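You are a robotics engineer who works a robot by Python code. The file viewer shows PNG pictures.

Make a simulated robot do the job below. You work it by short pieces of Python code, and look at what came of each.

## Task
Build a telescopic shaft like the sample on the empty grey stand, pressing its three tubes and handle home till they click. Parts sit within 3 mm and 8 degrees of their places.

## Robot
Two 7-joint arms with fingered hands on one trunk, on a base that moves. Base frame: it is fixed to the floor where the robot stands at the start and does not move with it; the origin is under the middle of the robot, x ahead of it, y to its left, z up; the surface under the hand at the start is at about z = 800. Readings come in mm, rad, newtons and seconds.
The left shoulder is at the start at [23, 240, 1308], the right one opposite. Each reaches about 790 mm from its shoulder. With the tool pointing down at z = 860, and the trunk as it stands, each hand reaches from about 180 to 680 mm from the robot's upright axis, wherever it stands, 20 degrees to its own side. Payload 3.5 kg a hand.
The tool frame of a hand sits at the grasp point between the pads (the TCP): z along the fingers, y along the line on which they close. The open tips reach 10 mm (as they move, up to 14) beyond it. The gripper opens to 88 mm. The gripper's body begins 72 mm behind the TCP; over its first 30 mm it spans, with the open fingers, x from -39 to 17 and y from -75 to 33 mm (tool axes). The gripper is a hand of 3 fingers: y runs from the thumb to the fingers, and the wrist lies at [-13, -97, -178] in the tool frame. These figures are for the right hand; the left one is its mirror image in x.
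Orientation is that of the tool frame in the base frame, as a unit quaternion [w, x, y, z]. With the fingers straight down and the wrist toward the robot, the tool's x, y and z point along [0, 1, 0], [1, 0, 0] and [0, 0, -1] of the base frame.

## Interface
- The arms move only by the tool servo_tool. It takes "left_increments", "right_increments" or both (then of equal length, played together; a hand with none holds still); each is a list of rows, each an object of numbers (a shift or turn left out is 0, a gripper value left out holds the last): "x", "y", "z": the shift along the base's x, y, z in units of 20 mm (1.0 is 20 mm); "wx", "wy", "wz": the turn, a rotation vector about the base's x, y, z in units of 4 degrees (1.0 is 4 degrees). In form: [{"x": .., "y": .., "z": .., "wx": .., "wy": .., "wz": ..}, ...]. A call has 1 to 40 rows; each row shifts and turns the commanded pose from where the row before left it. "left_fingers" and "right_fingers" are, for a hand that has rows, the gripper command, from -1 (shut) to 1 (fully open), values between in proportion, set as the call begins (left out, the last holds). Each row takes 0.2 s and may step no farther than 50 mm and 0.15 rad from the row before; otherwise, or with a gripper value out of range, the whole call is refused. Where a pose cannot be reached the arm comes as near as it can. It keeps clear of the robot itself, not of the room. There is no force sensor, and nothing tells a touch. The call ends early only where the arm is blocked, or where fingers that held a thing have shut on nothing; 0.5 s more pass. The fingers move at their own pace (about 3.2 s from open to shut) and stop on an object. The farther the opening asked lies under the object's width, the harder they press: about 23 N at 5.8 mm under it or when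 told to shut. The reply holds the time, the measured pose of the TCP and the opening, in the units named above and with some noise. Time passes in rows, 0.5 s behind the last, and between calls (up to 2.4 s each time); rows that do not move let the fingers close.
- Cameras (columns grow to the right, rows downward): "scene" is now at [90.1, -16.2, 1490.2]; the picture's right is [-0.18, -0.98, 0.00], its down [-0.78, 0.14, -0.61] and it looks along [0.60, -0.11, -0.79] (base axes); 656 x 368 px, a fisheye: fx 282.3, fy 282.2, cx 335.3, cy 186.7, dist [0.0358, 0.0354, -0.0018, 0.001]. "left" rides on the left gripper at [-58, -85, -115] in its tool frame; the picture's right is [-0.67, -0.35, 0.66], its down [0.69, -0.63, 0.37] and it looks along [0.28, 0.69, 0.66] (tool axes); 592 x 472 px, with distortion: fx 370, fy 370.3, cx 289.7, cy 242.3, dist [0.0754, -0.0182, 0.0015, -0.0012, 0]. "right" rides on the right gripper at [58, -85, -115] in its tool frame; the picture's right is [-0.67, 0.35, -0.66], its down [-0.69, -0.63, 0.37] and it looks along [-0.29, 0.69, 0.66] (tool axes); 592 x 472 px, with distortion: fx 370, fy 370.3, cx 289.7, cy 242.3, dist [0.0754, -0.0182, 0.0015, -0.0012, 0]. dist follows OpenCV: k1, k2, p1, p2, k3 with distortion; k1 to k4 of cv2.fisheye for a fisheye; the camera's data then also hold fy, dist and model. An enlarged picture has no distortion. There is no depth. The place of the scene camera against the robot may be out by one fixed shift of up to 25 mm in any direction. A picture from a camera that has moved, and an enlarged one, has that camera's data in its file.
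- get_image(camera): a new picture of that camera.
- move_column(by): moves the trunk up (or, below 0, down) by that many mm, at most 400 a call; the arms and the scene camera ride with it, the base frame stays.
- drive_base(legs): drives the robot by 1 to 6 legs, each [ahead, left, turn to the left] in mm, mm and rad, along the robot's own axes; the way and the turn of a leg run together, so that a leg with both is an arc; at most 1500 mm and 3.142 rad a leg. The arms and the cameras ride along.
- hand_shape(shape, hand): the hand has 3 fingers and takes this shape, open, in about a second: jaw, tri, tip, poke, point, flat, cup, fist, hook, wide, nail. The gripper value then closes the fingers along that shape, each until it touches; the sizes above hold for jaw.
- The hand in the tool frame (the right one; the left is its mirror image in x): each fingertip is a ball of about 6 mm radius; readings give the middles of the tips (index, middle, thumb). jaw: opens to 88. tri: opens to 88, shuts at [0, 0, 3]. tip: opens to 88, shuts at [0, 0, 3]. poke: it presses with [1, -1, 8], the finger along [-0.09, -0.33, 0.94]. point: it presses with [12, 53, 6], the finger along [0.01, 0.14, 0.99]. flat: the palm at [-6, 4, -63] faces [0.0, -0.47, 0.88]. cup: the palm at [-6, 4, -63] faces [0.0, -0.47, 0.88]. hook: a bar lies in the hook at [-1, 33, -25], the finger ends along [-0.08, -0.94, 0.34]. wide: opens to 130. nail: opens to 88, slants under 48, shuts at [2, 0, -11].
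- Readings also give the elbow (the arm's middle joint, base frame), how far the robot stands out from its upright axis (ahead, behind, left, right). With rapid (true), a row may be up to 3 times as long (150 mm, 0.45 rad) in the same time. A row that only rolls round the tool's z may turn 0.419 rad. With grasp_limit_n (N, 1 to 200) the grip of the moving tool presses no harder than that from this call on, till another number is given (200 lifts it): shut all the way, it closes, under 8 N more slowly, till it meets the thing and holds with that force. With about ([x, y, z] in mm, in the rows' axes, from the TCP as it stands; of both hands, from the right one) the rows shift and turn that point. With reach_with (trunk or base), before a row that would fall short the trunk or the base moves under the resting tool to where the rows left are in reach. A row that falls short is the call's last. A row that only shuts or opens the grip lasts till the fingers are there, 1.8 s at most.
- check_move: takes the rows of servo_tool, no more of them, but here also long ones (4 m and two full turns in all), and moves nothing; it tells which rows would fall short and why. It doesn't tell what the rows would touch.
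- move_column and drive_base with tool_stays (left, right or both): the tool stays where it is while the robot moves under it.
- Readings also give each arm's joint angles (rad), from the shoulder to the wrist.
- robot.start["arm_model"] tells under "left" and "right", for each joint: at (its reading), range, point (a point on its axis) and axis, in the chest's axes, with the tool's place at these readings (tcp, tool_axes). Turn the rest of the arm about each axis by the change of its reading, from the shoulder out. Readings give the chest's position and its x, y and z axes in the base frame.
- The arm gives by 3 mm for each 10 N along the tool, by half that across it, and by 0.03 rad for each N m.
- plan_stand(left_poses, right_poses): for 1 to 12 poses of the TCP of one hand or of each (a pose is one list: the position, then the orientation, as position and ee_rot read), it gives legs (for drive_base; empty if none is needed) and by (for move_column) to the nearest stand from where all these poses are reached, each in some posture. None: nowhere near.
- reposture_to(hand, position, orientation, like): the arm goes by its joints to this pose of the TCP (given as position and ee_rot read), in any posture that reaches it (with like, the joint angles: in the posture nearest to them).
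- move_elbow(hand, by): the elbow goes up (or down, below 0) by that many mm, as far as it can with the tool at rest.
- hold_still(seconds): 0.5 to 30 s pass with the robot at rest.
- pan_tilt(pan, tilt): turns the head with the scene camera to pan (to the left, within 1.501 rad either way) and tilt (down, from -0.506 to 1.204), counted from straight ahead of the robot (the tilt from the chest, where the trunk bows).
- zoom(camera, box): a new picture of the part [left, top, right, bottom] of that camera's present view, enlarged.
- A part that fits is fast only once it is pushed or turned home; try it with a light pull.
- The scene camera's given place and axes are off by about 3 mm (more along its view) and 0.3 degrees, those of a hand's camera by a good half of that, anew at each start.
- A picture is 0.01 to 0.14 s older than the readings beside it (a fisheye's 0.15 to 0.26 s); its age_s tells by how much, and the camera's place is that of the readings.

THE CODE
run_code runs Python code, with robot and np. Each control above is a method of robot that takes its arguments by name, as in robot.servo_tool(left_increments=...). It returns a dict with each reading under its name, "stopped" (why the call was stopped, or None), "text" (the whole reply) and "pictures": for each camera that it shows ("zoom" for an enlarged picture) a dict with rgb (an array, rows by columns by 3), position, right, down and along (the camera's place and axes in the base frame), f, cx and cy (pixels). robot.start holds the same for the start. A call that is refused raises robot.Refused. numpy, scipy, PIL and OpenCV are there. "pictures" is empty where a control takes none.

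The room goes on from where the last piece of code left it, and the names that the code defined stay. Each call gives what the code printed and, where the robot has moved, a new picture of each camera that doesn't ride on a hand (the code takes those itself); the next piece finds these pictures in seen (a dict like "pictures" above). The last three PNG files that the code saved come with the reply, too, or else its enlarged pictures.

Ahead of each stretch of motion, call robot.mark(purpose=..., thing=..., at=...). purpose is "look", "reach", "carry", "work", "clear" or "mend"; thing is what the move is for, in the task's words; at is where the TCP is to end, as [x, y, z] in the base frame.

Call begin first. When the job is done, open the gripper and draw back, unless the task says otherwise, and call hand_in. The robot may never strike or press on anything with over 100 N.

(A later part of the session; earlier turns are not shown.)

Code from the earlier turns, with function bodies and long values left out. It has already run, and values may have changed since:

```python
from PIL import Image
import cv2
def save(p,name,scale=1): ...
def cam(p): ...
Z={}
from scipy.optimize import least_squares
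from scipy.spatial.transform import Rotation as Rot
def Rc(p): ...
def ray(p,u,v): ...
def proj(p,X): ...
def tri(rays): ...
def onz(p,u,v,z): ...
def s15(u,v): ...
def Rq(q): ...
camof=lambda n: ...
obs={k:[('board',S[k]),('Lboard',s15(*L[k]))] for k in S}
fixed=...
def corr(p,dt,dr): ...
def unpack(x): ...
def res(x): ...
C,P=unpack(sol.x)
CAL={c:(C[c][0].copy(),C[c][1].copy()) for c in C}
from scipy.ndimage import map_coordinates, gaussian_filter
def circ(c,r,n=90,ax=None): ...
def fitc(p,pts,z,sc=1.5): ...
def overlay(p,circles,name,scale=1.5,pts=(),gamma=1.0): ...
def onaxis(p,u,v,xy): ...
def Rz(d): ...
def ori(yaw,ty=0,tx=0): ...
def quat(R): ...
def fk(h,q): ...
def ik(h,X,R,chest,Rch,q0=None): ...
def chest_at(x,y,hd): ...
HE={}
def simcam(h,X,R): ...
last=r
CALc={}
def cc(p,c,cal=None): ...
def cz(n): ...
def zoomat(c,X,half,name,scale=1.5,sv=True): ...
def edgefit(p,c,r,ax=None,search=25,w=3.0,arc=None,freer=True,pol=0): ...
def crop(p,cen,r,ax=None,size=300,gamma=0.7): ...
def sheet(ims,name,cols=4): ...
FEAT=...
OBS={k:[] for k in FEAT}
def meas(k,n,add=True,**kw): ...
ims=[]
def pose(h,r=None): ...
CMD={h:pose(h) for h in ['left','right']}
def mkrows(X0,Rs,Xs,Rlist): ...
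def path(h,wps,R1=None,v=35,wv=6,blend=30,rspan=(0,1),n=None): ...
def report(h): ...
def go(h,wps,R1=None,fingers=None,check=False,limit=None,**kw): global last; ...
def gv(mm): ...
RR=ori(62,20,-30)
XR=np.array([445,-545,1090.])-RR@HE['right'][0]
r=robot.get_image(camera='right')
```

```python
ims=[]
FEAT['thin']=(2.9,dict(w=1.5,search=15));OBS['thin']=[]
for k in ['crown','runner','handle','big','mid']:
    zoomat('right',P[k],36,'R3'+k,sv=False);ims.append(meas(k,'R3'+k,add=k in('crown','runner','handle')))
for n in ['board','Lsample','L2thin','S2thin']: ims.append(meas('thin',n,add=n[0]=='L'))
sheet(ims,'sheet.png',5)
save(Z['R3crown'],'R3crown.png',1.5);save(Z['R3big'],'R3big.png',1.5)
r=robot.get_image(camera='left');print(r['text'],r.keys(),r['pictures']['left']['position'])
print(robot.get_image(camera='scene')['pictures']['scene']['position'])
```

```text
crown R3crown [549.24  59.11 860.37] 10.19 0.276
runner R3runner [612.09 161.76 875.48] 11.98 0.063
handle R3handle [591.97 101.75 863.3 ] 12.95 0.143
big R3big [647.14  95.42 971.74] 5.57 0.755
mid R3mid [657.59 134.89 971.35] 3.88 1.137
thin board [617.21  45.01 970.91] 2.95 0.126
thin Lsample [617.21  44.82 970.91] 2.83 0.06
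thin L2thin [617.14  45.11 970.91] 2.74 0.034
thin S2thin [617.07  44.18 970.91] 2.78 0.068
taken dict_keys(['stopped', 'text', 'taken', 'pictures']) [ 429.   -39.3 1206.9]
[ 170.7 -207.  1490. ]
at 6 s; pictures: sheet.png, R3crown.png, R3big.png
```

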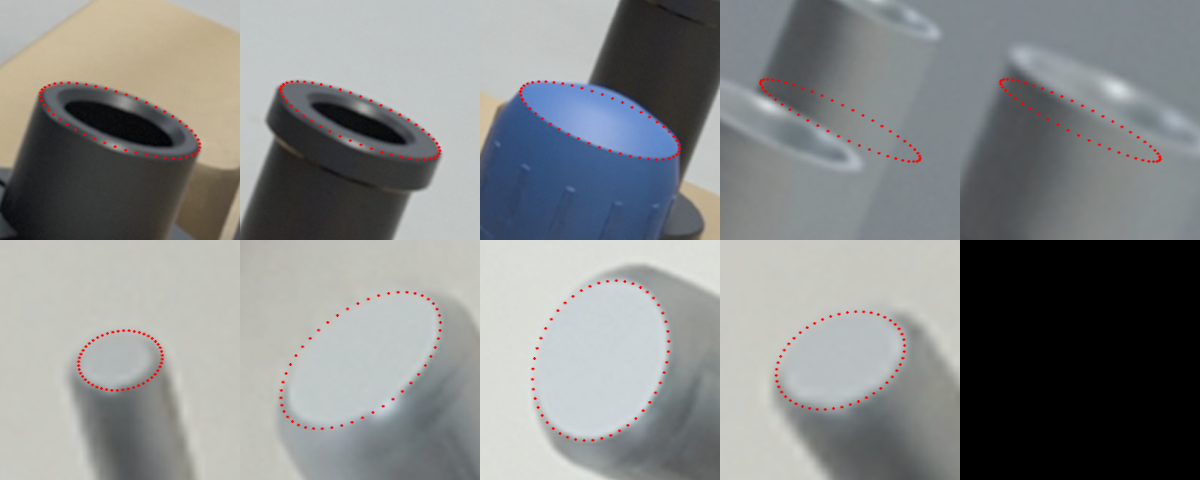

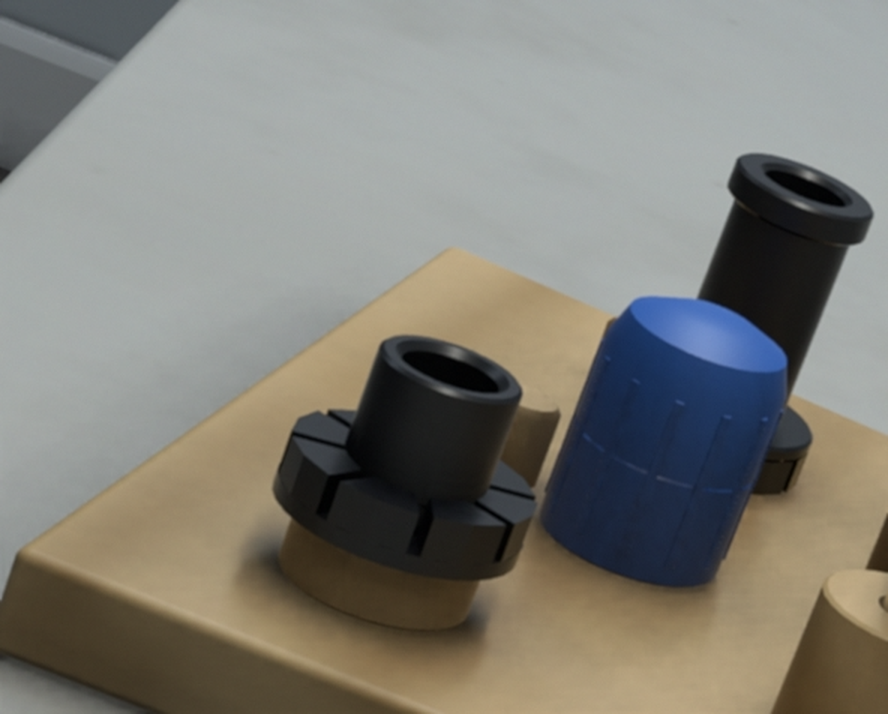

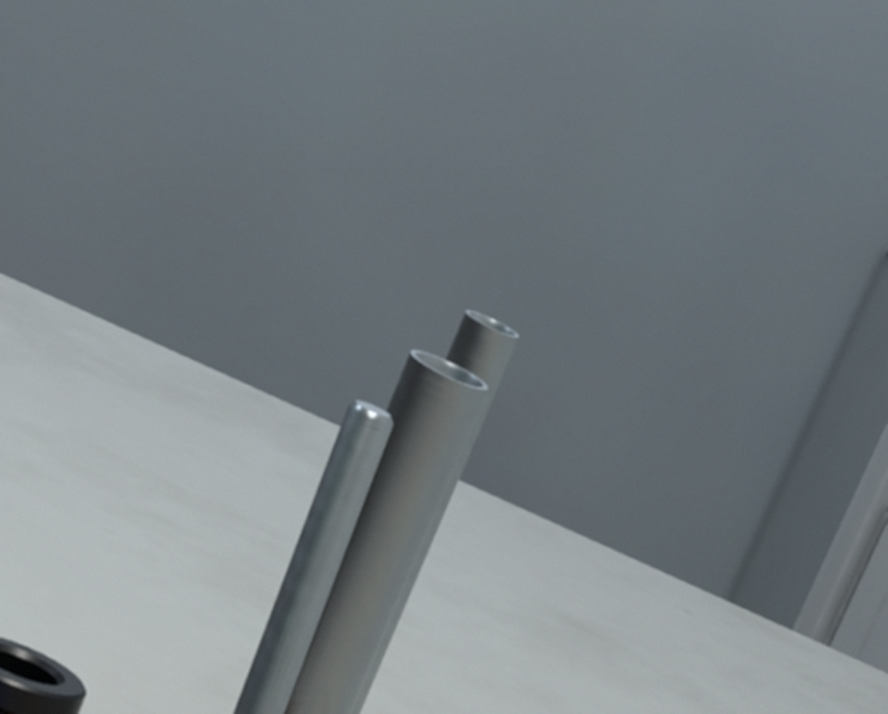

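```python
OBS['big'].append(('R3big',s15(449,370)));OBS['mid'].append(('R3big',s15(492,324)));OBS['thin'].append(('R3big',s15(373,409)))
meas('thin','board');meas('thin','S2thin')
for k in ['nl','fl','fr','nr','thsock','bigsock','midsock','sg1','sg2','sg3']: OBS[k]=list(obs[k])
OBS['nl'].append(('R3crown',s15(452,247)));OBS['nr'].append(('R3crown',s15(20,551)))
SIG={k:0.2 for k in OBS};SIG.update({k:0.6 for k in ['nl','fl','fr','nr','thsock','bigsock','midsock','sg1','sg2','sg3']});SIG.update(crown=0.3,runner=0.3)
FIX=[(n,u,X,1.5) for n,u,X in fixed]
def fproj(p,X):
    if 'dist' in p: return proj(p,X)[0]
    c=np.linalg.solve(Rc(p),X-p['position']);return c[:2]/c[2]*p['f']+[p['cx'],p['cy']]
def bundle(show=()):
    ks=[k for k in OBS if len(OBS[k])>1];cams=['scene','left','right']
    gk=lambda n:(camof(n),tuple(Z[n]['position']))
    groups=sorted({gk(n) for k in ks for n,u in OBS[k]});gi={g:i for i,g in enumerate(groups)}
    o1=18+3*len(ks)
    def f(x):
        r=[];cache={}
        def pc(n,useg=True):
            if (n,useg) not in cache:
                i=cams.index(camof(n));v=x[6*i:6*i+6].copy()
                if useg: j=o1+6*gi[gk(n)];v=v+x[j:j+6]
                cache[n,useg]=cc(Z[n],None,(v[:3],v[3:]*.001))
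            return cache[n,useg]
        for i,k in enumerate(ks):
            X=x[18+3*i:21+3*i]
            for n,u in OBS[k]:
                p=pc(n);r+=list((fproj(p,X)-u)/p['f']*np.dot(X-p['position'],p['along'])/SIG.get(k,0.2))
        for n,u,X,s in FIX:
            p=pc(n,False);r+=list((fproj(p,X)-u)/p['f']*np.dot(X-p['position'],p['along'])/s)
        r+=list(x[:18]/np.array([15]*3+[4]*3+([1.5]*3+[3]*3)*2))
        r+=list(x[o1:]/np.tile([.4]*3+[.7]*3,len(groups)))
        return np.array(r)
    x0=np.concatenate([np.r_[CALc[c][0],CALc[c][1]*1000] for c in cams]+[P[k] for k in ks]+[np.zeros(6*len(groups))])
    s=least_squares(f,x0,loss='soft_l1',f_scale=2,max_nfev=15);sd=np.sqrt(np.diag(np.linalg.inv(s.jac.T@s.jac)))
    print('cost',round(2*s.cost,1),len(s.fun)-len(x0))
    for i,c in enumerate(cams):
        CALc[c]=(s.x[6*i:6*i+3],s.x[6*i+3:6*i+6]*.001);print(c,s.x[6*i:6*i+6],sd[6*i:6*i+6])
    for i,k in enumerate(ks):
        P[k]=s.x[18+3*i:21+3*i]
        if not show or k in show: print(k,P[k],sd[18+3*i:21+3*i])
bundle()
```

```text
thin board [617.21  45.01 970.91] 2.95 0.126
thin S2thin [617.07  44.18 970.91] 2.78 0.068
cost 23.8 79
scene [ -5.89   3.24 -11.57   0.69  -3.44   0.49] [1.41 1.27 1.23 1.86 1.96 1.44]
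left [ 0.11 -1.2   2.47  1.45  0.87 -0.42] [0.73 0.73 0.99 1.83 2.   1.51]
right [ 1.64 -0.54 -0.36  2.18 -1.21 -1.54] [0.81 0.85 0.98 2.07 1.57 1.72]
crown [550.02  63.95 859.14] [0.78 0.67 0.99]
runner [611.97 162.8  875.69] [0.93 0.77 1.12]
big [643.13  97.63 969.96] [0.87 0.68 0.93]
mid [664.43 153.65 970.14] [0.98 0.74 1.  ]
handle [593.26 108.31 861.68] [0.84 0.7  1.03]
stand [ 538.68 -253.25  831.89] [0.65 0.67 0.79]
thin [618.5   45.47 969.71] [0.79 0.63 0.86]
nl [571.56 230.26 819.49] [1.06 0.98 1.41]
fl [709.13 178.2  819.97] [4.17 1.23 4.48]
fr [638.51  -7.1  819.74] [1.42 0.71 1.62]
nr [500.48  43.6  819.34] [0.85 0.81 1.17]
thsock [621.03  41.59 849.71] [1.36 0.71 1.51]
bigsock [641.95  97.81 849.75] [2.42 0.82 2.85]
midsock [663.67 153.49 849.87] [3.28 0.99 3.69]
sg1 [835.08 -27.17 849.48] [2.43 0.84 1.89]
sg2 [922.5  -45.56 849.7 ] [3.01 0.93 2.08]
sg3 [834.39 -38.64 823.85] [2.43 0.85 2.  ]
at 6 s; pictures: none, as the robot has not moved
```

```python
CMD['left']=pose('left')
RL=ori(-22)
OFF=np.array([2.2,0.2,0])
Xg=np.array([*P['crown'][:2],857.])-RL@OFF
go('left',[Xg+[0,0,110],Xg+[0,0,35]],RL,check=True)
robot.mark(purpose='reach',thing='black crown of the shaft',at=Xg.round(1).tolist())
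go('left',[Xg+[0,0,110],Xg+[0,0,35]],RL,fingers=gv(38),blend=50,rspan=(0,.8));print(last['text'])
r=robot.get_image(camera='left');save(r['pictures']['left'],'left.png');print(cam(r['pictures']['left']))
zoomat('left',P['crown'],60,'L4crown');im=meas('crown','L4crown',search=40)
zoomat('right',P['crown']+[0,0,30],45,'R4crown')
```

```text
8 every row is in reach
left fingertips at the last pose, as now bent (base frame): [[592.0, 39.0, 892.0], [598.0, 52.0, 891.0], [502.0, 81.0, 893.0]]
t=8.5 stop=None pos=[547.2  61.8 893.8] err=[-1.81 -0.19  1.8 ] rot_err=[0.   0.   0.14] grip=38.0
time_s: 8.5
left_position: [547.2, 61.8, 893.8]
left_ee_rot: [0.0, 0.828, 0.56, 0.0]
left_grip_width: 38.0
left_shape: jaw
left_fingertips: [[-4.7, 25.2, 3.3], [8.8, 25.4, 3.4], [0.4, -24.7, 1.9]]
left_joint angles: [0.192, 0.372, -0.098, 1.681, 0.911, -1.379, 0.194]
left_elbow: [177.5, 153.4, 1033.7]
right_position: [535.7, -443.6, 1018.9]
right_ee_rot: [-0.1, 0.272, 0.912, 0.289]
right_grip_width: 87.6
right_shape: jaw
right_fingertips: [[4.7, 48.5, 1.1], [-8.5, 49.6, 2.7], [-0.7, -50.2, 0.5]]
right_joint angles: [0.361, 0.34, 0.368, 1.457, 2.077, -2.016, -0.213]
right_elbow: [227.1, -531.6, 1053.0]
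left joints allow a turn about the tool's z of: [4.363, -1.222]
trunk travel left (down, up): [-380.0, 74.0]
robot x, y, heading: [77.4, -187.5, 0.004]
stands out: [524.0, 252.0, 408.0, 475.0]
chest position: [56.3, -189.4, 1306.2]
chest axes: [[0.9998, -0.0016, -0.0177], [0.0016, 1.0, 0.0002], [0.0177, -0.0003, 0.9998]]
head pan, tilt: [-0.18, 0.895]
{'position': array([ 448.9,   39.9, 1010.2]), 'right': array([-0.57, -0.49, -0.65]), 'down': array([-0.33,  0.87, -0.37]), 'along': array([ 0.75,  0.01, -0.66]), 'f': 370.0, 'cx': 289.7, 'cy': 242.3, 'fy': 370.3, 'dist': array([ 0.08, -0.02,  0.  , -0.  ,  0.  ]), 'model': 'radial', 'age_s': 0.037, 'rgb': (472, 592, 3)}
crown L4crown [550.23  63.98 859.14] 10.45 0.025
at 9 s; pictures: scene, left.png, L4crown.png, R4crown.png
```

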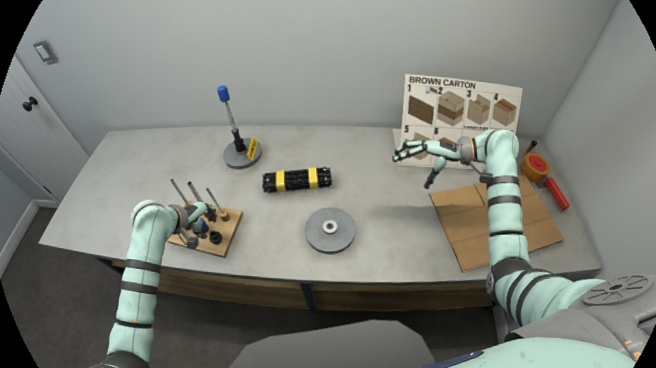

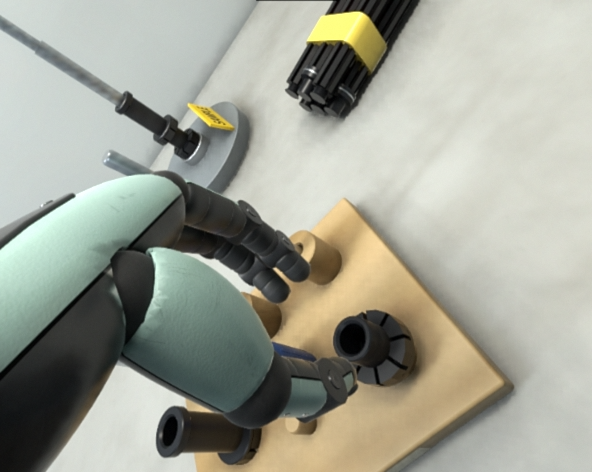

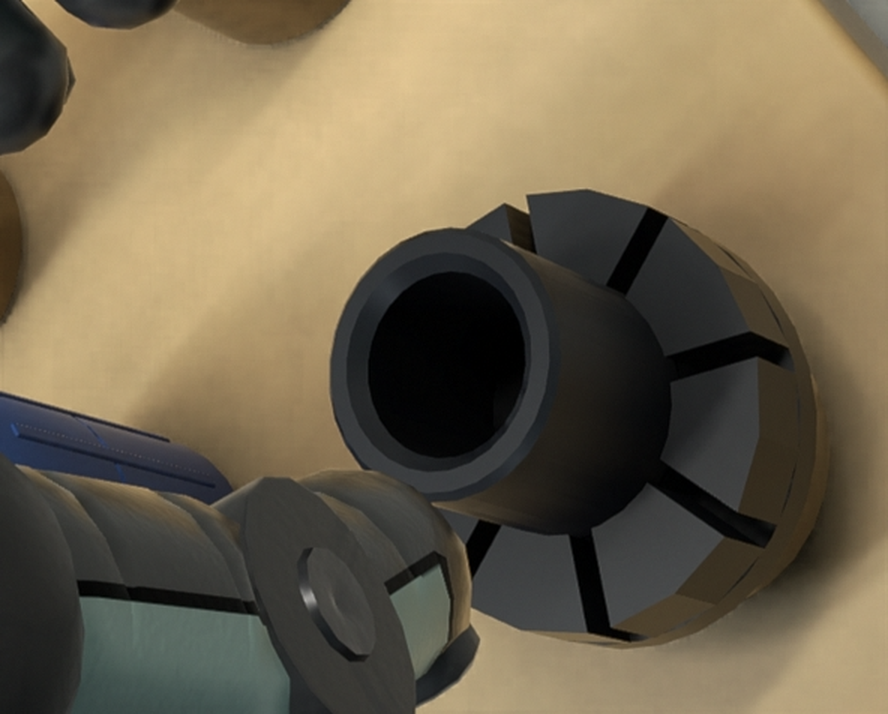

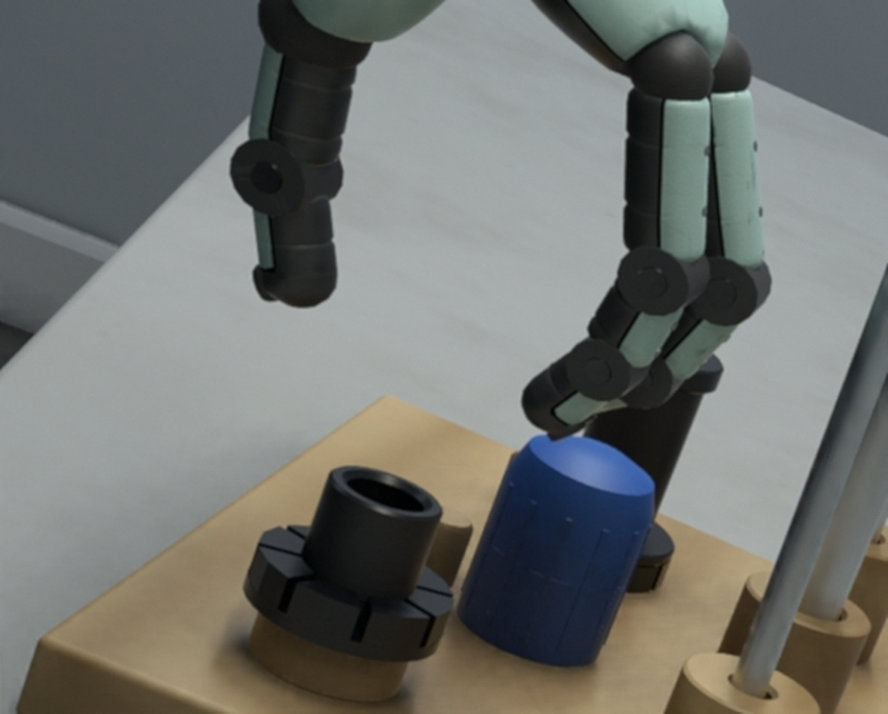

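```python
HE['left']=(np.array([-57.7,-85.3,-115.2]),HE['left'][1])
def tcp_of(p,h='left'):
    U,_,Vt=np.linalg.svd(Rc(p)@HE[h][1].T);R=U@Vt;return np.array(p['position'])-R@HE[h][0],R
print(tcp_of(r['pictures']['left'])[0],tcp_of(Z['L4crown'])[0],CMD['left'][0])
for i in range(3):
    rr=robot.get_image(camera='left');print(tcp_of(rr['pictures']['left'])[0],rr['taken'])
rr=robot.check_move(left_increments=[{'x':0}]);print(rr['text'],rr.keys())
X,R=pose('left');print([X+R@np.array(t) for t in last['left_fingertips']])
```

```text
[549.54  61.6  894.98] [549.54  61.6  894.98] [549.01  61.99 892.  ]
[549.54  61.6  894.98] 
[549.54  61.6  894.98] 
[549.54  61.6  894.98] 
every row is in reach
left fingertips at the last pose, as now bent (base frame): [[569.0, 49.0, 891.0], [575.0, 62.0, 891.0], [525.0, 72.0, 892.0]] dict_keys(['stopped', 'text', 'every row is in reach', 'left fingertips at the last pose, as now bent (base frame)', 'pictures'])
[array([568.84,  48.06, 890.5 ]), array([574.05,  60.51, 890.4 ]), array([524.42,  71.37, 891.9 ])]
at 9 s; pictures: scene
```

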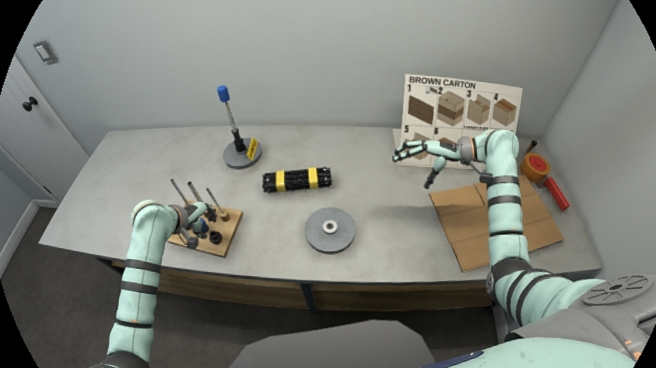

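```python
np.set_printoptions(precision=4)
for n in ['R3stand','R3crown','R4crown','L1','L2crown','S2crown']: print(n,Z[n]['position'],Z[n]['along'],Z[n]['right'])
for c in ['right','scene']:
    p=robot.get_image(camera=c)['pictures'][c];print(c,p['position'],p['along'],p['right'])
print(seen['scene']['position'])
np.set_printoptions(precision=2)
zoomat('right',P['stand'],40,'R4stand',sv=False);meas('stand','R4stand');zoomat('scene',P['stand'],25,'S4stand',sv=False);meas('stand','S4stand')
for n,u in OBS['stand']: print(n,1000*(u-[Z[n]['cx'],Z[n]['cy']])/Z[n]['f'])
```

```text
R3stand [ 442.8 -544.6 1092.2] [ 0.6065  0.7339 -0.3059] [ 0.7661 -0.4364  0.4719]
R3crown [ 442.8 -544.6 1092.2] [ 0.6065  0.7339 -0.3059] [ 0.7661 -0.4364  0.4719]
R4crown [ 442.8 -544.3 1092.3] [ 0.6066  0.7338 -0.3061] [ 0.7661 -0.4365  0.4718]
L1 [ 429.6  -40.5 1208.1] [ 0.6925  0.2841 -0.6631] [-0.353  -0.6682 -0.6549]
L2crown [ 429.6  -40.5 1208.1] [ 0.6925  0.2841 -0.6631] [-0.353  -0.6682 -0.6549]
S2crown [ 171.2 -207.8 1490.1] [ 0.6012 -0.1127 -0.7911] [-0.1813 -0.9834  0.0022]
right [ 442.8 -544.3 1092.3] [ 0.6066  0.7338 -0.3061] [ 0.7661 -0.4365  0.4718]
scene [ 170.5 -206.4 1490.2] [ 0.6016 -0.1132 -0.7908] [-0.1812 -0.9834  0.0029]
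[ 170.5 -206.4 1490.2]
stand R4stand [ 538.48 -253.68  831.89] 19.47 0.034
stand S4stand [ 538.64 -253.24  831.89] 19.4 0.041
stand [192.1   21.81]
Rstand [-200.51  126.27]
S2stand [-19.2  141.51]
R3stand [-505.95  242.52]
R4stand [-505.92  243.02]
S4stand [-18.48 141.29]
at 9 s; pictures: 099_zoom.png, 101_zoom.png
```

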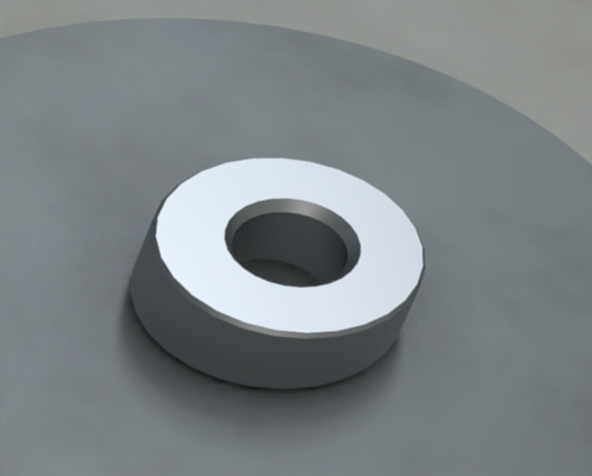

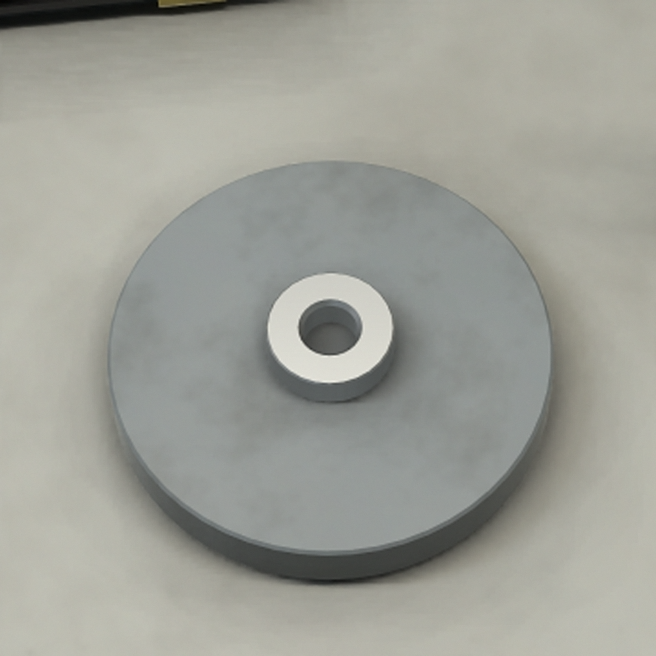

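```python
HE['left']=(np.array([-58.,-85,-115]),HE['left'][1])
X,R=tcp_of(Z['L4crown']);print(X)
T=[X+R@np.array(t) for t in last['left_fingertips']]
zoomat('left',X+R@[0,10,3],70,'L4f',sv=False);zoomat('scene',X,25,'S4f',sv=False)
for n in ['L4f','S4f','R4crown']:
    p=cz(n);overlay(p,[(t,6.0,t-p['position']) for t in T],n+'_o.png',gamma=.7)
```

```text
[549.38  61.99 895.18]
at 9 s; pictures: L4f_o.png, S4f_o.png, R4crown_o.png
```

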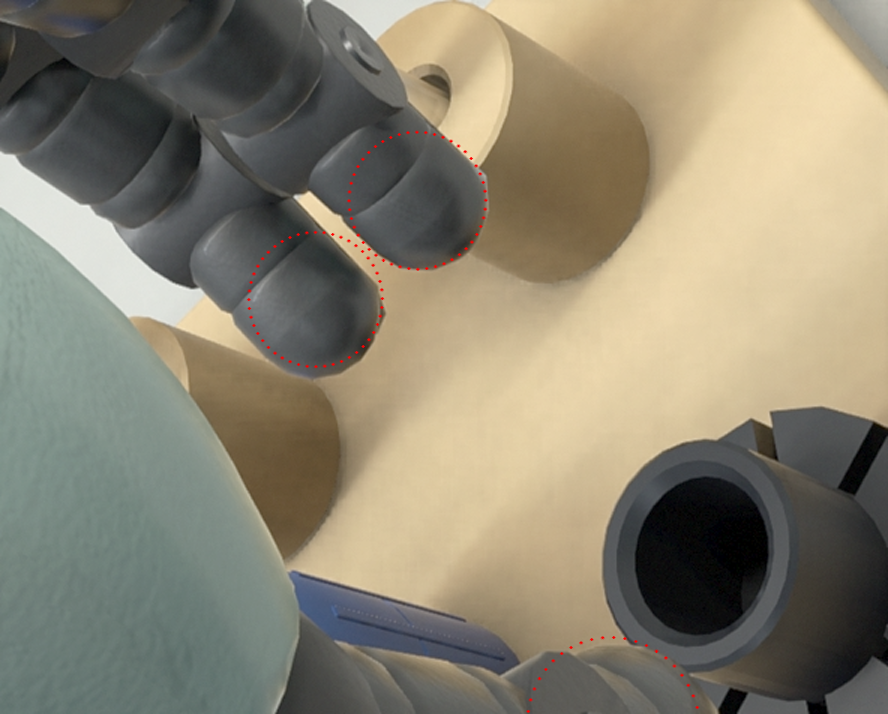

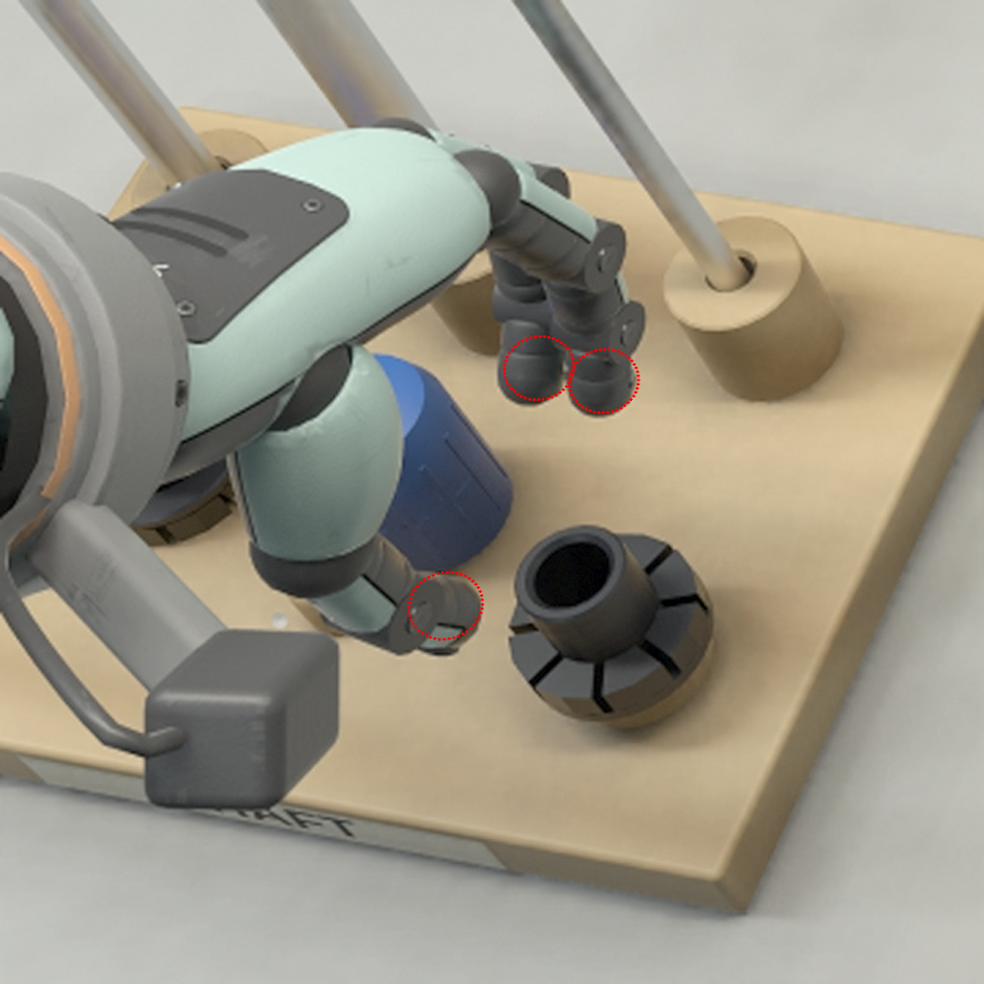

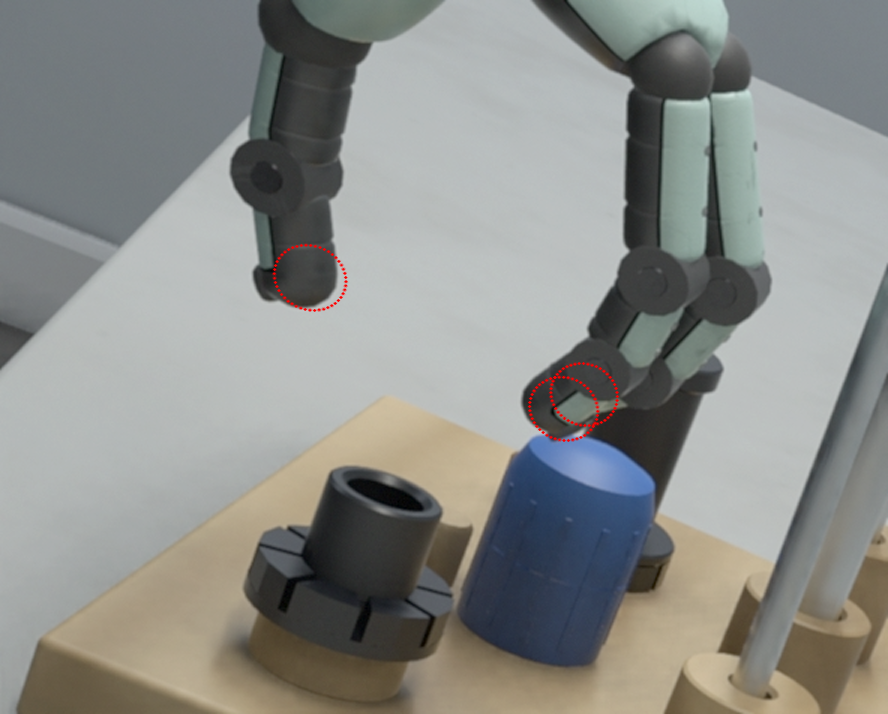

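```python
def true_pose(h='left'): return tcp_of(robot.get_image(camera=h)['pictures'][h],h)
def grip(val,limit=None,h='left'):
    global last
    a={h+'_increments':[{'x':0}],h+'_fingers':val}
    if limit is not None: a['grasp_limit_n']=limit
    last=robot.servo_tool(**a);report(h);print(last[h+'_fingertips'])
def bias(): return CMD['left'][0]-true_pose()[0]
OFF=np.array([2.4,-0.1,0])
Xg=np.array([550.1,64.0,855.5])-RL@OFF
robot.mark(purpose='reach',thing='black crown of the shaft',at=Xg.round(1).tolist())
go('left',[Xg+bias()],v=15)
print(true_pose()[0],Xg)
if np.linalg.norm(true_pose()[0]-Xg)<2.2: grip(-1)
print(true_pose()[0])
zoomat('left',P['crown']-[0,0,8],70,'L5');zoomat('right',P['crown']+[0,0,5],40,'R5')
```

```text
t=9.8 stop=None pos=[547.2  61.2 854.5] err=[-1.72 -0.53  2.18] rot_err=[0.   0.   0.14] grip=38.0
[547.75  62.2  855.41] [549.29  61.74 855.5 ]
t=11.4 stop=None pos=[547.2  61.3 854.7] err=[-1.72 -0.43  2.38] rot_err=[0.   0.   0.14] grip=13.7
[[-5.2, 11.8, 2.9], [9.4, 11.9, 3.1], [-0.2, -12.7, 1.8]]
[547.76  62.21 855.53]
at 11 s; pictures: scene, L5.png, R5.png
```

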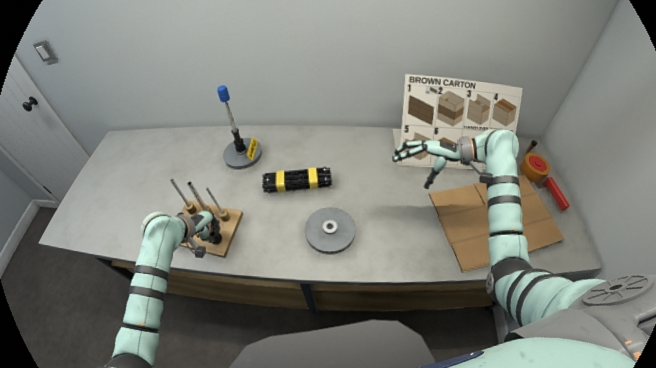

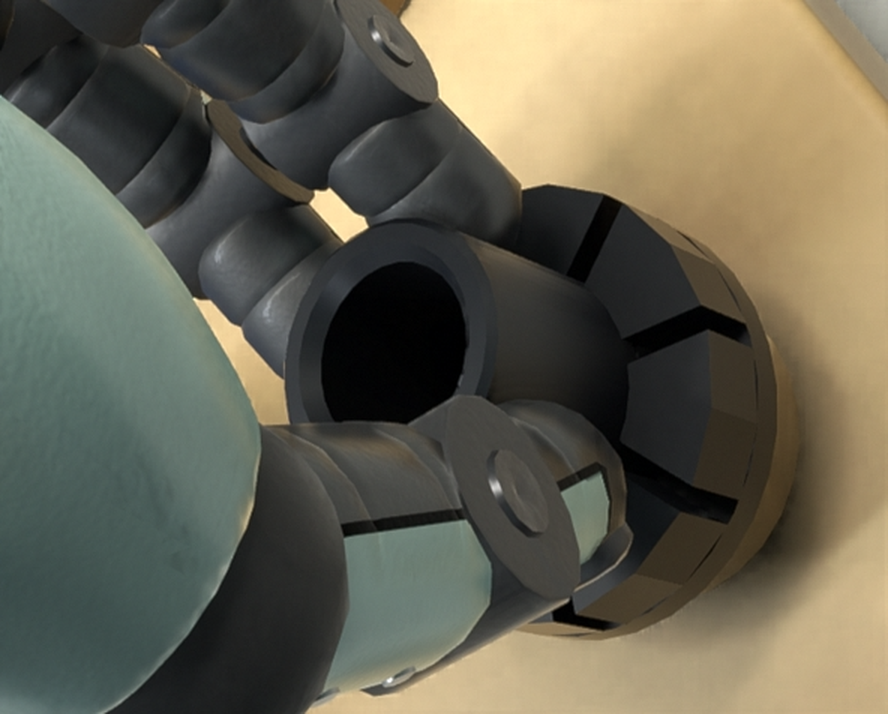

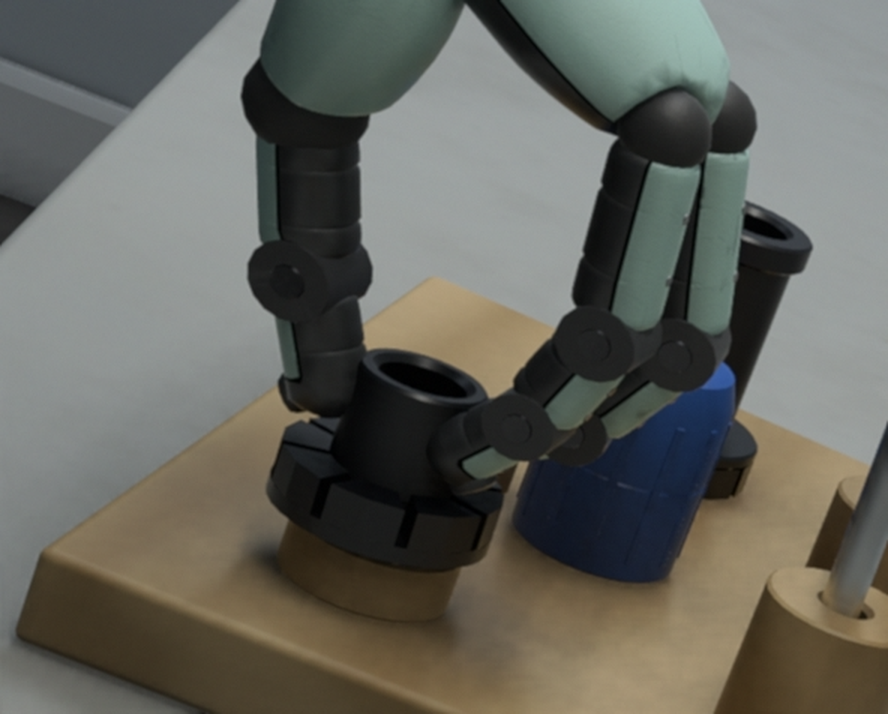

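```python
def silh(p,c0,ax,h0,h1,r,n=12):
    out=[];ax=np.array(ax)/np.linalg.norm(ax)
    v=np.array(p['position'])-c0;v=v-ax*np.dot(v,ax);D=np.linalg.norm(v);v/=D;w=np.cross(ax,v)
    for s in (1,-1):
        nrm=v*(r/D)+s*w*np.sqrt(1-(r/D)**2)
        out.append(np.array([c0+ax*h+r*nrm for h in np.linspace(h0,h1,n)]))
    return out
def model_curves(p,c0,ax,items):
    cs=[]
    for it in items:
        if it[0]=='c':
            X=circ(c0+ax*it[1],it[2],72,ax);T=np.roll(X,-1,0)-np.roll(X,1,0)
            v=np.array(p['position'])-c0;v=v-ax*np.dot(v,ax);v/=np.linalg.norm(v)
            k=(X-c0)@v/it[2];lo,hi=it[3] if len(it)>3 else (-2,2);m=(k>lo)&(k<hi)
            cs.append((X,T,m))
        else:
            for j,X in enumerate(silh(p,c0,ax,it[1],it[2],it[3],24)):
                cs.append((X,np.tile(ax,(len(X),1)),np.ones(len(X),bool)&(len(it)<5 or it[4]==j)))
    return [np.concatenate([c[i] for c in cs]) for i in range(3)]
def axof(t): a=np.array([np.tan(np.radians(t[0])),np.tan(np.radians(t[1])),1.]);return a/np.linalg.norm(a)
def fitmodel(views,c0,tilt=(0,0),wins=(1.5,.8,.4,.3),prior=(5,5,5,5,5),draw=True,size=440):
    x=np.r_[c0,tilt].astype(float);xi=x.copy();PP={n:cz(n) for n in views}
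    IM={n:np.sqrt(gaussian_filter(np.asarray(Z[n]['rgb'],float),(1,1,0))/255)*255 for n in views}
    for win in wins:
        D=[]
        for n,items in views.items():
            p=PP[n];X,T,m=model_curves(p,x[:3],axof(x[3:]),items);u=proj(p,X);t=proj(p,X+T*.01)-u
            nn=np.c_[t[:,1],-t[:,0]];nn/=np.linalg.norm(nn,axis=1)[:,None]
            k=p['f']/np.dot(x[:3]-p['position'],p['along']);w=max(win*k,1.5);d=np.arange(-w,w,.1)
            q=u[:,None]+d[None,:,None]*nn[:,None]
            sm=lambda q:np.stack([map_coordinates(IM[n][...,j],[q[...,1],q[...,0]],order=1,mode='nearest') for j in range(3)],-1)
            g=np.linalg.norm(sm(q+nn[:,None])-sm(q-nn[:,None]),axis=-1);g=gaussian_filter(g,(0,4));j=g.argmax(1)
            H,W=IM[n].shape[:2]
            m=m&(g.max(1)>2.5)&(j>0)&(j<len(d)-1)&(u[:,0]>2)&(u[:,1]>2)&(u[:,0]<W-3)&(u[:,1]<H-3)
            D.append((n,items,q[np.arange(len(q)),j],nn,m,k))
        def f(x):
            r=[]
            for n,items,e,nn,m,k in D:
                X=model_curves(PP[n],x[:3],axof(x[3:]),items)[0];r.append((np.sum((proj(PP[n],X)-e)*nn,1)/k)[m])
            return np.concatenate(r+[np.repeat((x-xi)/np.array(prior)*.1,9)])
        s=least_squares(f,x,loss='cauchy',f_scale=max(win*.4,.15),x_scale=1,diff_step=None);x=s.x
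    print('fit',x,'med',round(float(np.median(np.abs(s.fun[:-45]))),3),[int(d[4].sum()) for d in D])
    if draw:
        ims=[]
        for n,items in views.items():
            X,T,m=model_curves(PP[n],x[:3],axof(x[3:]),items);u=proj(PP[n],X[m]);H,W=IM[n].shape[:2]
            u=u[(u[:,0]>0)&(u[:,1]>0)&(u[:,0]<W)&(u[:,1]<H)]
            c=(u.max(0)+u.min(0))/2;h=np.abs(u-c).max()*1.25;k=size/(2*h)
            im=cv2.warpAffine((255*(np.asarray(Z[n]['rgb'])/255.)**.7).astype(np.uint8),np.array([[k,0,size/2-k*c[0]],[0,k,size/2-k*c[1]]]),(size,size),flags=cv2.INTER_CUBIC)
            for a in (u-c)*k+size/2: cv2.circle(im,(int(a[0]*16),int(a[1]*16)),12,(255,0,0),-1,cv2.LINE_AA,4)
            ims.append(im)
        sheet(ims,'fit.png',min(3,len(ims)))
    return x
CROWN=[('c',-0.7,10.4,(-2,0)),('c',-1.3,7.1,(-2,.2)),('s',-14,-1,10.4),('c',-28,18,(0.05,2))]
x=fitmodel({'Lcrown':CROWN,'L4crown':CROWN,'R4crown':CROWN,'S4f':CROWN},P['crown']+[0,0,.7]);import shutil;shutil.copy('fit.png','fit0.png')
zoomat('scene',P['crown'],25,'S5',sv=False)
x=fitmodel({'L5':CROWN,'R5':CROWN,'S5':CROWN},P['crown']+[-2,0,.7],(-3,0),wins=(2,1.5,.8,.4,.3))
```

```text
fit [550.04  63.79 859.4   -1.01  -0.61] med 0.089 [129, 98, 109, 132]
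fit [548.6   64.4  860.35  -0.79   0.68] med 0.114 [115, 76, 103]
at 11 s; pictures: fit0.png, fit.png
```

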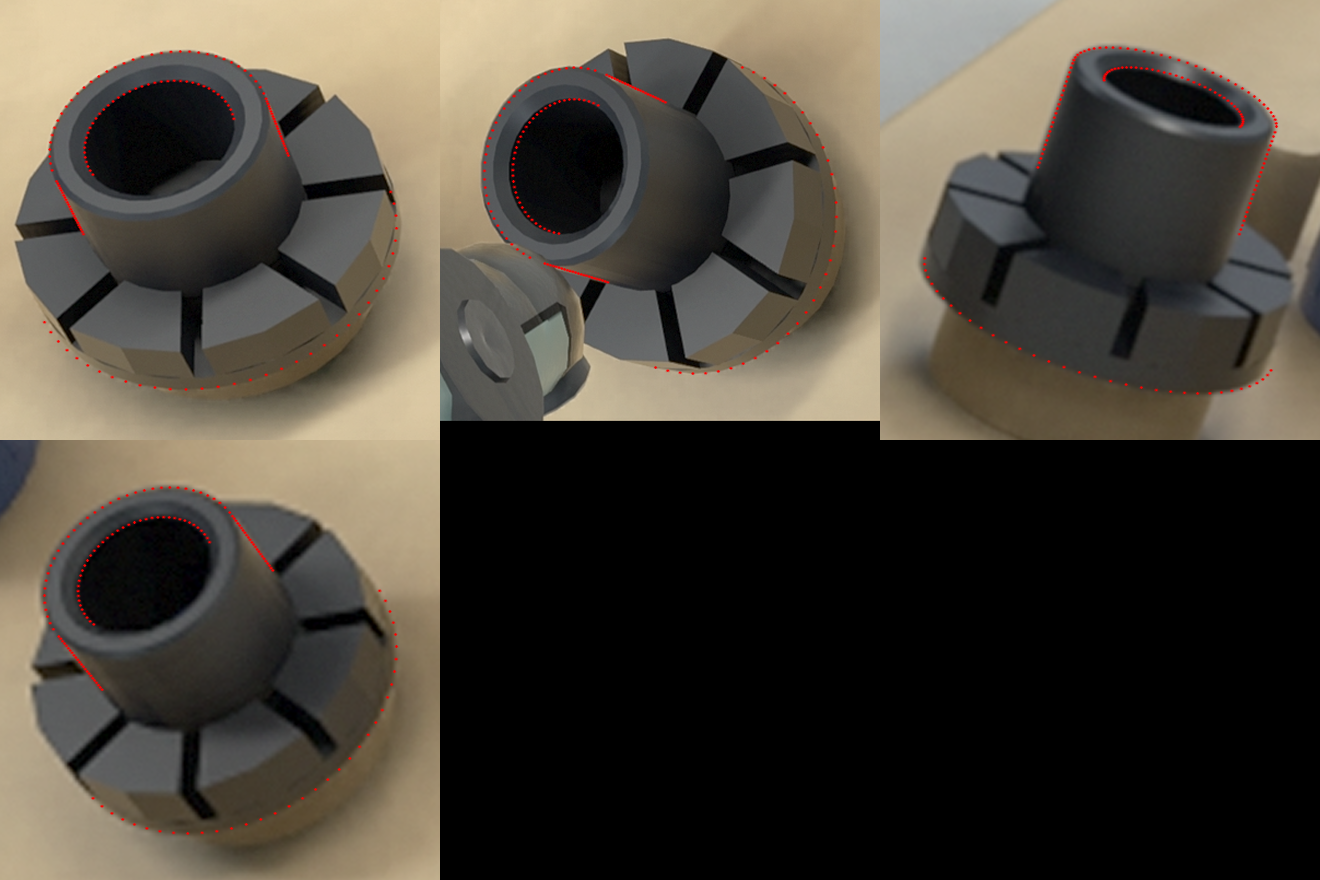

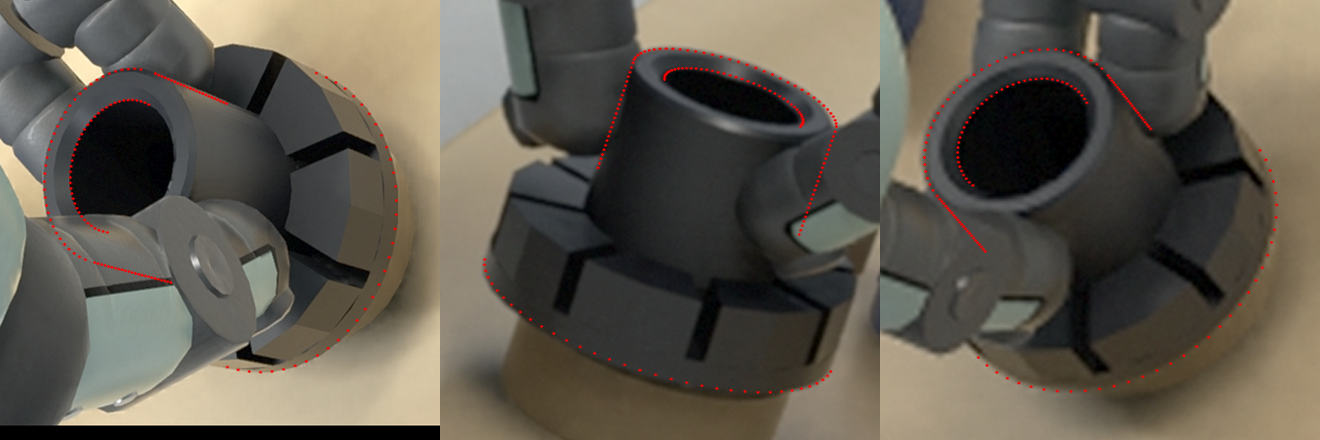

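```python
def path(h,wps,R1=None,v=35,wv=6.5,blend=30,rspan=(0,1),n=None,v0=4,v1=2):
    X0,Rs=CMD[h];R1=Rs if R1 is None else R1
    W=[X0]+[np.array(w,float) for w in wps];pts=[W[0]]
    for i in range(1,len(W)-1):
        a,b=W[i-1]-W[i],W[i+1]-W[i];la,lb=np.linalg.norm(a),np.linalg.norm(b)
        bl=blend[i-1] if hasattr(blend,'__len__') else blend
        b0,b1=bl if hasattr(bl,'__len__') else (bl,bl)
        A=W[i]+a/la*min(b0,la*(0.95 if i==1 else .5));B=W[i]+b/lb*min(b1,lb*(0.95 if i==len(W)-2 else .5))
        for t in np.linspace(0,1,15): pts.append((1-t)**2*A+2*t*(1-t)*W[i]+t*t*B)
    pts.append(W[-1]);pts=np.array(pts);s=np.r_[0,np.cumsum(np.linalg.norm(np.diff(pts,axis=0),axis=1))];Lp=s[-1]
    rv=Rot.from_matrix(R1@Rs.T).as_rotvec();ang=np.degrees(np.linalg.norm(rv))
    if n is not None or Lp<1e-3:
        n=n or 1;f=(np.arange(n)+1)/n
    else:
        g=np.linspace(0,1,400);ss=g*Lp
        vv=np.minimum.reduce([np.full_like(g,v),v0+.5*ss,v1+.5*(Lp-ss),np.sqrt(v0**2+16*ss),np.sqrt(v1**2+12*(Lp-ss))])
        if ang>1e-6: vv=np.where((g>=rspan[0])&(g<=rspan[1]),np.minimum(vv,wv/ang*Lp*(rspan[1]-rspan[0])),vv)
        T=np.r_[0,np.cumsum(np.diff(ss)*2/(vv[1:]+vv[:-1]))];n=int(np.ceil(T[-1]));f=np.interp((np.arange(n)+1)/n*T[-1],T,g)
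    Xs=[np.array([np.interp(x*Lp,s,pts[:,k]) for k in range(3)]) for x in f]
    Rl=[Rot.from_rotvec(rv*np.clip((x-rspan[0])/(rspan[1]-rspan[0]),0,1)).as_matrix()@Rs for x in f]
    global LASTPATH;LASTPATH=(Xs,Rl)
    return mkrows(X0,Rs,Xs,Rl),Xs[-1],R1
B=bias();print(B)
ST=np.array([538.6,-253.3,0])
Xh=ST+[0,0,875]-RL@OFF+B
X0=CMD['left'][0]
wps=[X0+[0,0,40],Xh+[0,0,18]]
go('left',wps,blend=[(20,60),(70,17)],check=True)
robot.mark(purpose='carry',thing='black crown of the shaft',at=(ST+[0,0,855]-RL@OFF).round(1).tolist())
go('left',wps,blend=[(20,60),(70,17)])
def three(X,tag,hl=60,hr=45,hs=25):
    zoomat('left',X,hl,'L'+tag,sv=False);zoomat('right',X,hr,'R'+tag,sv=False);zoomat('scene',X,hs,'S'+tag,sv=False)
    ims=[np.asarray(Z[c+tag]['rgb']).astype(np.uint8) for c in 'LRS'];ims=[cv2.resize(i,(int(i.shape[1]*476/i.shape[0]),476),interpolation=cv2.INTER_AREA) for i in ims]
    Image.fromarray(np.hstack(ims)).save('three.png')
print(true_pose()[0])
```

```text
[ 1.16 -0.47 -3.21]
17 every row is in reach
left fingertips at the last pose, as now bent (base frame): [[547.0, -265.0, 889.0], [553.0, -251.0, 889.0], [526.0, -251.0, 890.0]]
t=15.7 stop=None pos=[ 538.6 -256.1  892.3] err=[-0.35 -0.06  2.51] rot_err=[0.   0.   0.14] grip=12.9
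[ 539.13 -255.68  892.57]
at 16 s; pictures: scene
```

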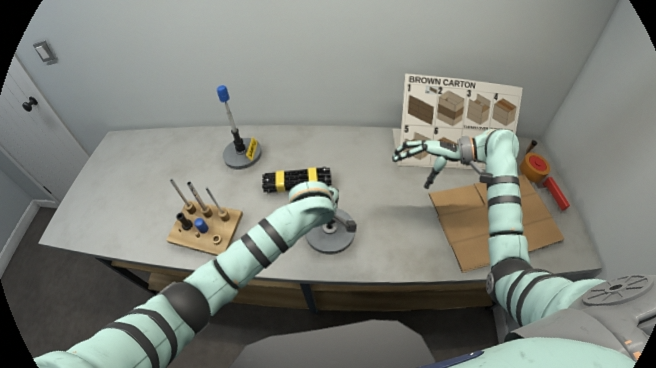

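```python
print(true_pose()[0])
three(ST+[0,0,850],'6',hl=75)
save(Z['R6'],'R6.png',1.5)
```

```text
[ 539.13 -255.68  892.57]
at 16 s; pictures: three.png, R6.png
```

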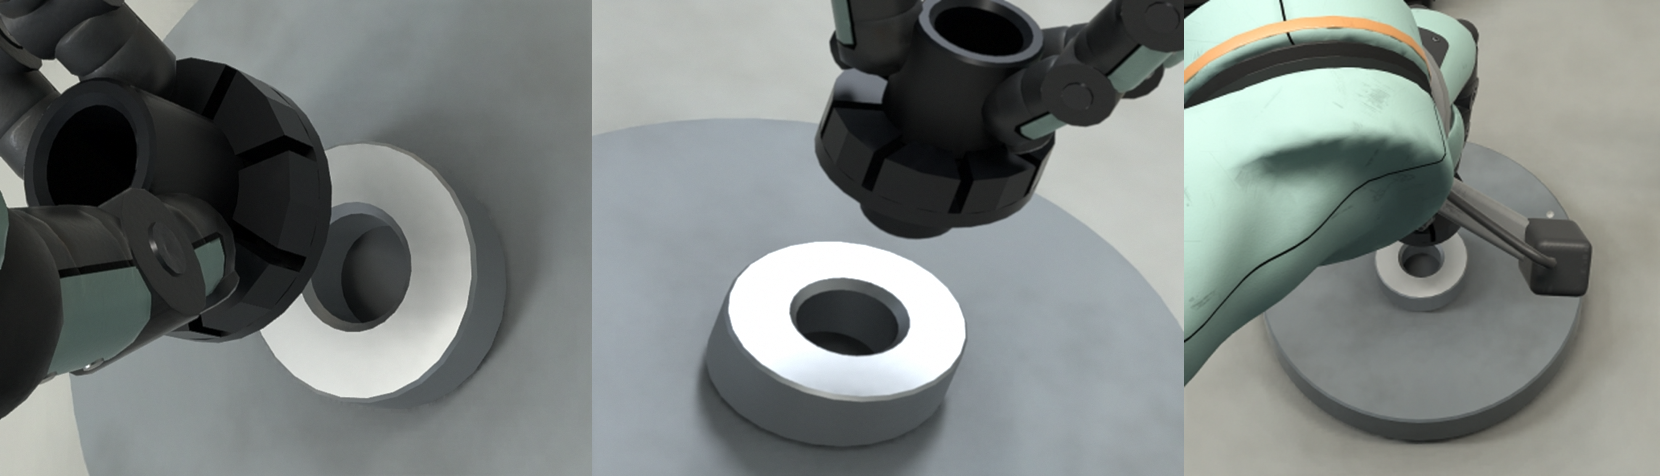

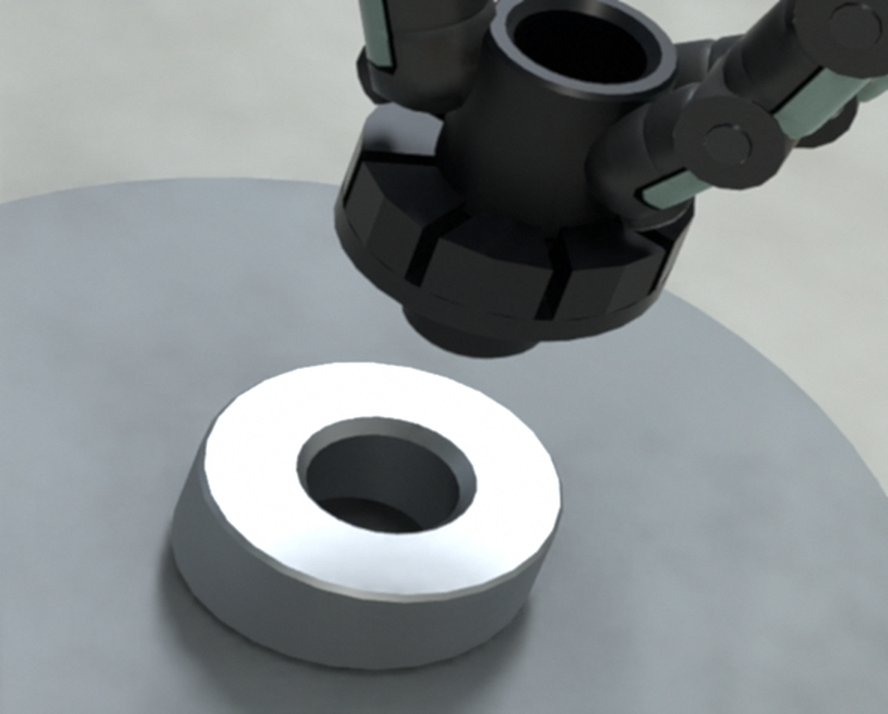

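```python
meas('stand','L6',arc=(-.3,2));meas('stand','R6');meas('stand','S6',arc=(-.3,2))
bundle(show=['stand','crown','big','mid','thin','runner','handle'])
zoomat('right',ST+[0,0,880],45,'R6b',sv=False)
x=fitmodel({'L6':CROWN,'R6b':CROWN},[539.7,-253.3,897.5],(-4,1),wins=(2,1.5,.8,.4,.3),size=600)
print(last['left_fingertips'])
```

```text
stand L6 [ 539.   -252.57  831.89] 19.49 0.028
stand R6 [ 538.49 -253.58  831.89] 19.5 0.036
stand S6 [ 538.71 -253.2   831.89] 19.52 0.053
cost 24.8 91
scene [ -5.81   3.24 -10.95   0.82  -3.68   0.52] [1.36 1.25 1.   1.76 1.89 1.21]
left [ 0.34 -1.42  2.58  1.42  0.62 -0.52] [0.61 0.61 0.92 1.7  1.76 1.39]
right [ 1.68 -0.63  0.08  2.44 -1.21 -1.45] [0.74 0.83 0.85 1.99 1.49 1.55]
crown [550.09  63.77 859.33] [0.71 0.57 0.88]
runner [611.98 162.55 875.87] [0.85 0.67 1.02]
big [643.12  97.43 970.05] [0.78 0.6  0.85]
mid [664.4  153.41 970.23] [0.88 0.65 0.93]
handle [593.29 108.1  861.87] [0.76 0.61 0.92]
stand [ 538.81 -253.13  832.04] [0.53 0.54 0.66]
thin [618.51  45.31 969.79] [0.71 0.56 0.79]
fit [ 540.24 -254.11  897.32    0.22    0.28] med 0.091 [132, 78]
[[-5.6, 12.0, 3.5], [9.4, 11.9, 3.1], [-0.2, -12.7, 1.8]]
at 16 s; pictures: fit.png
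```

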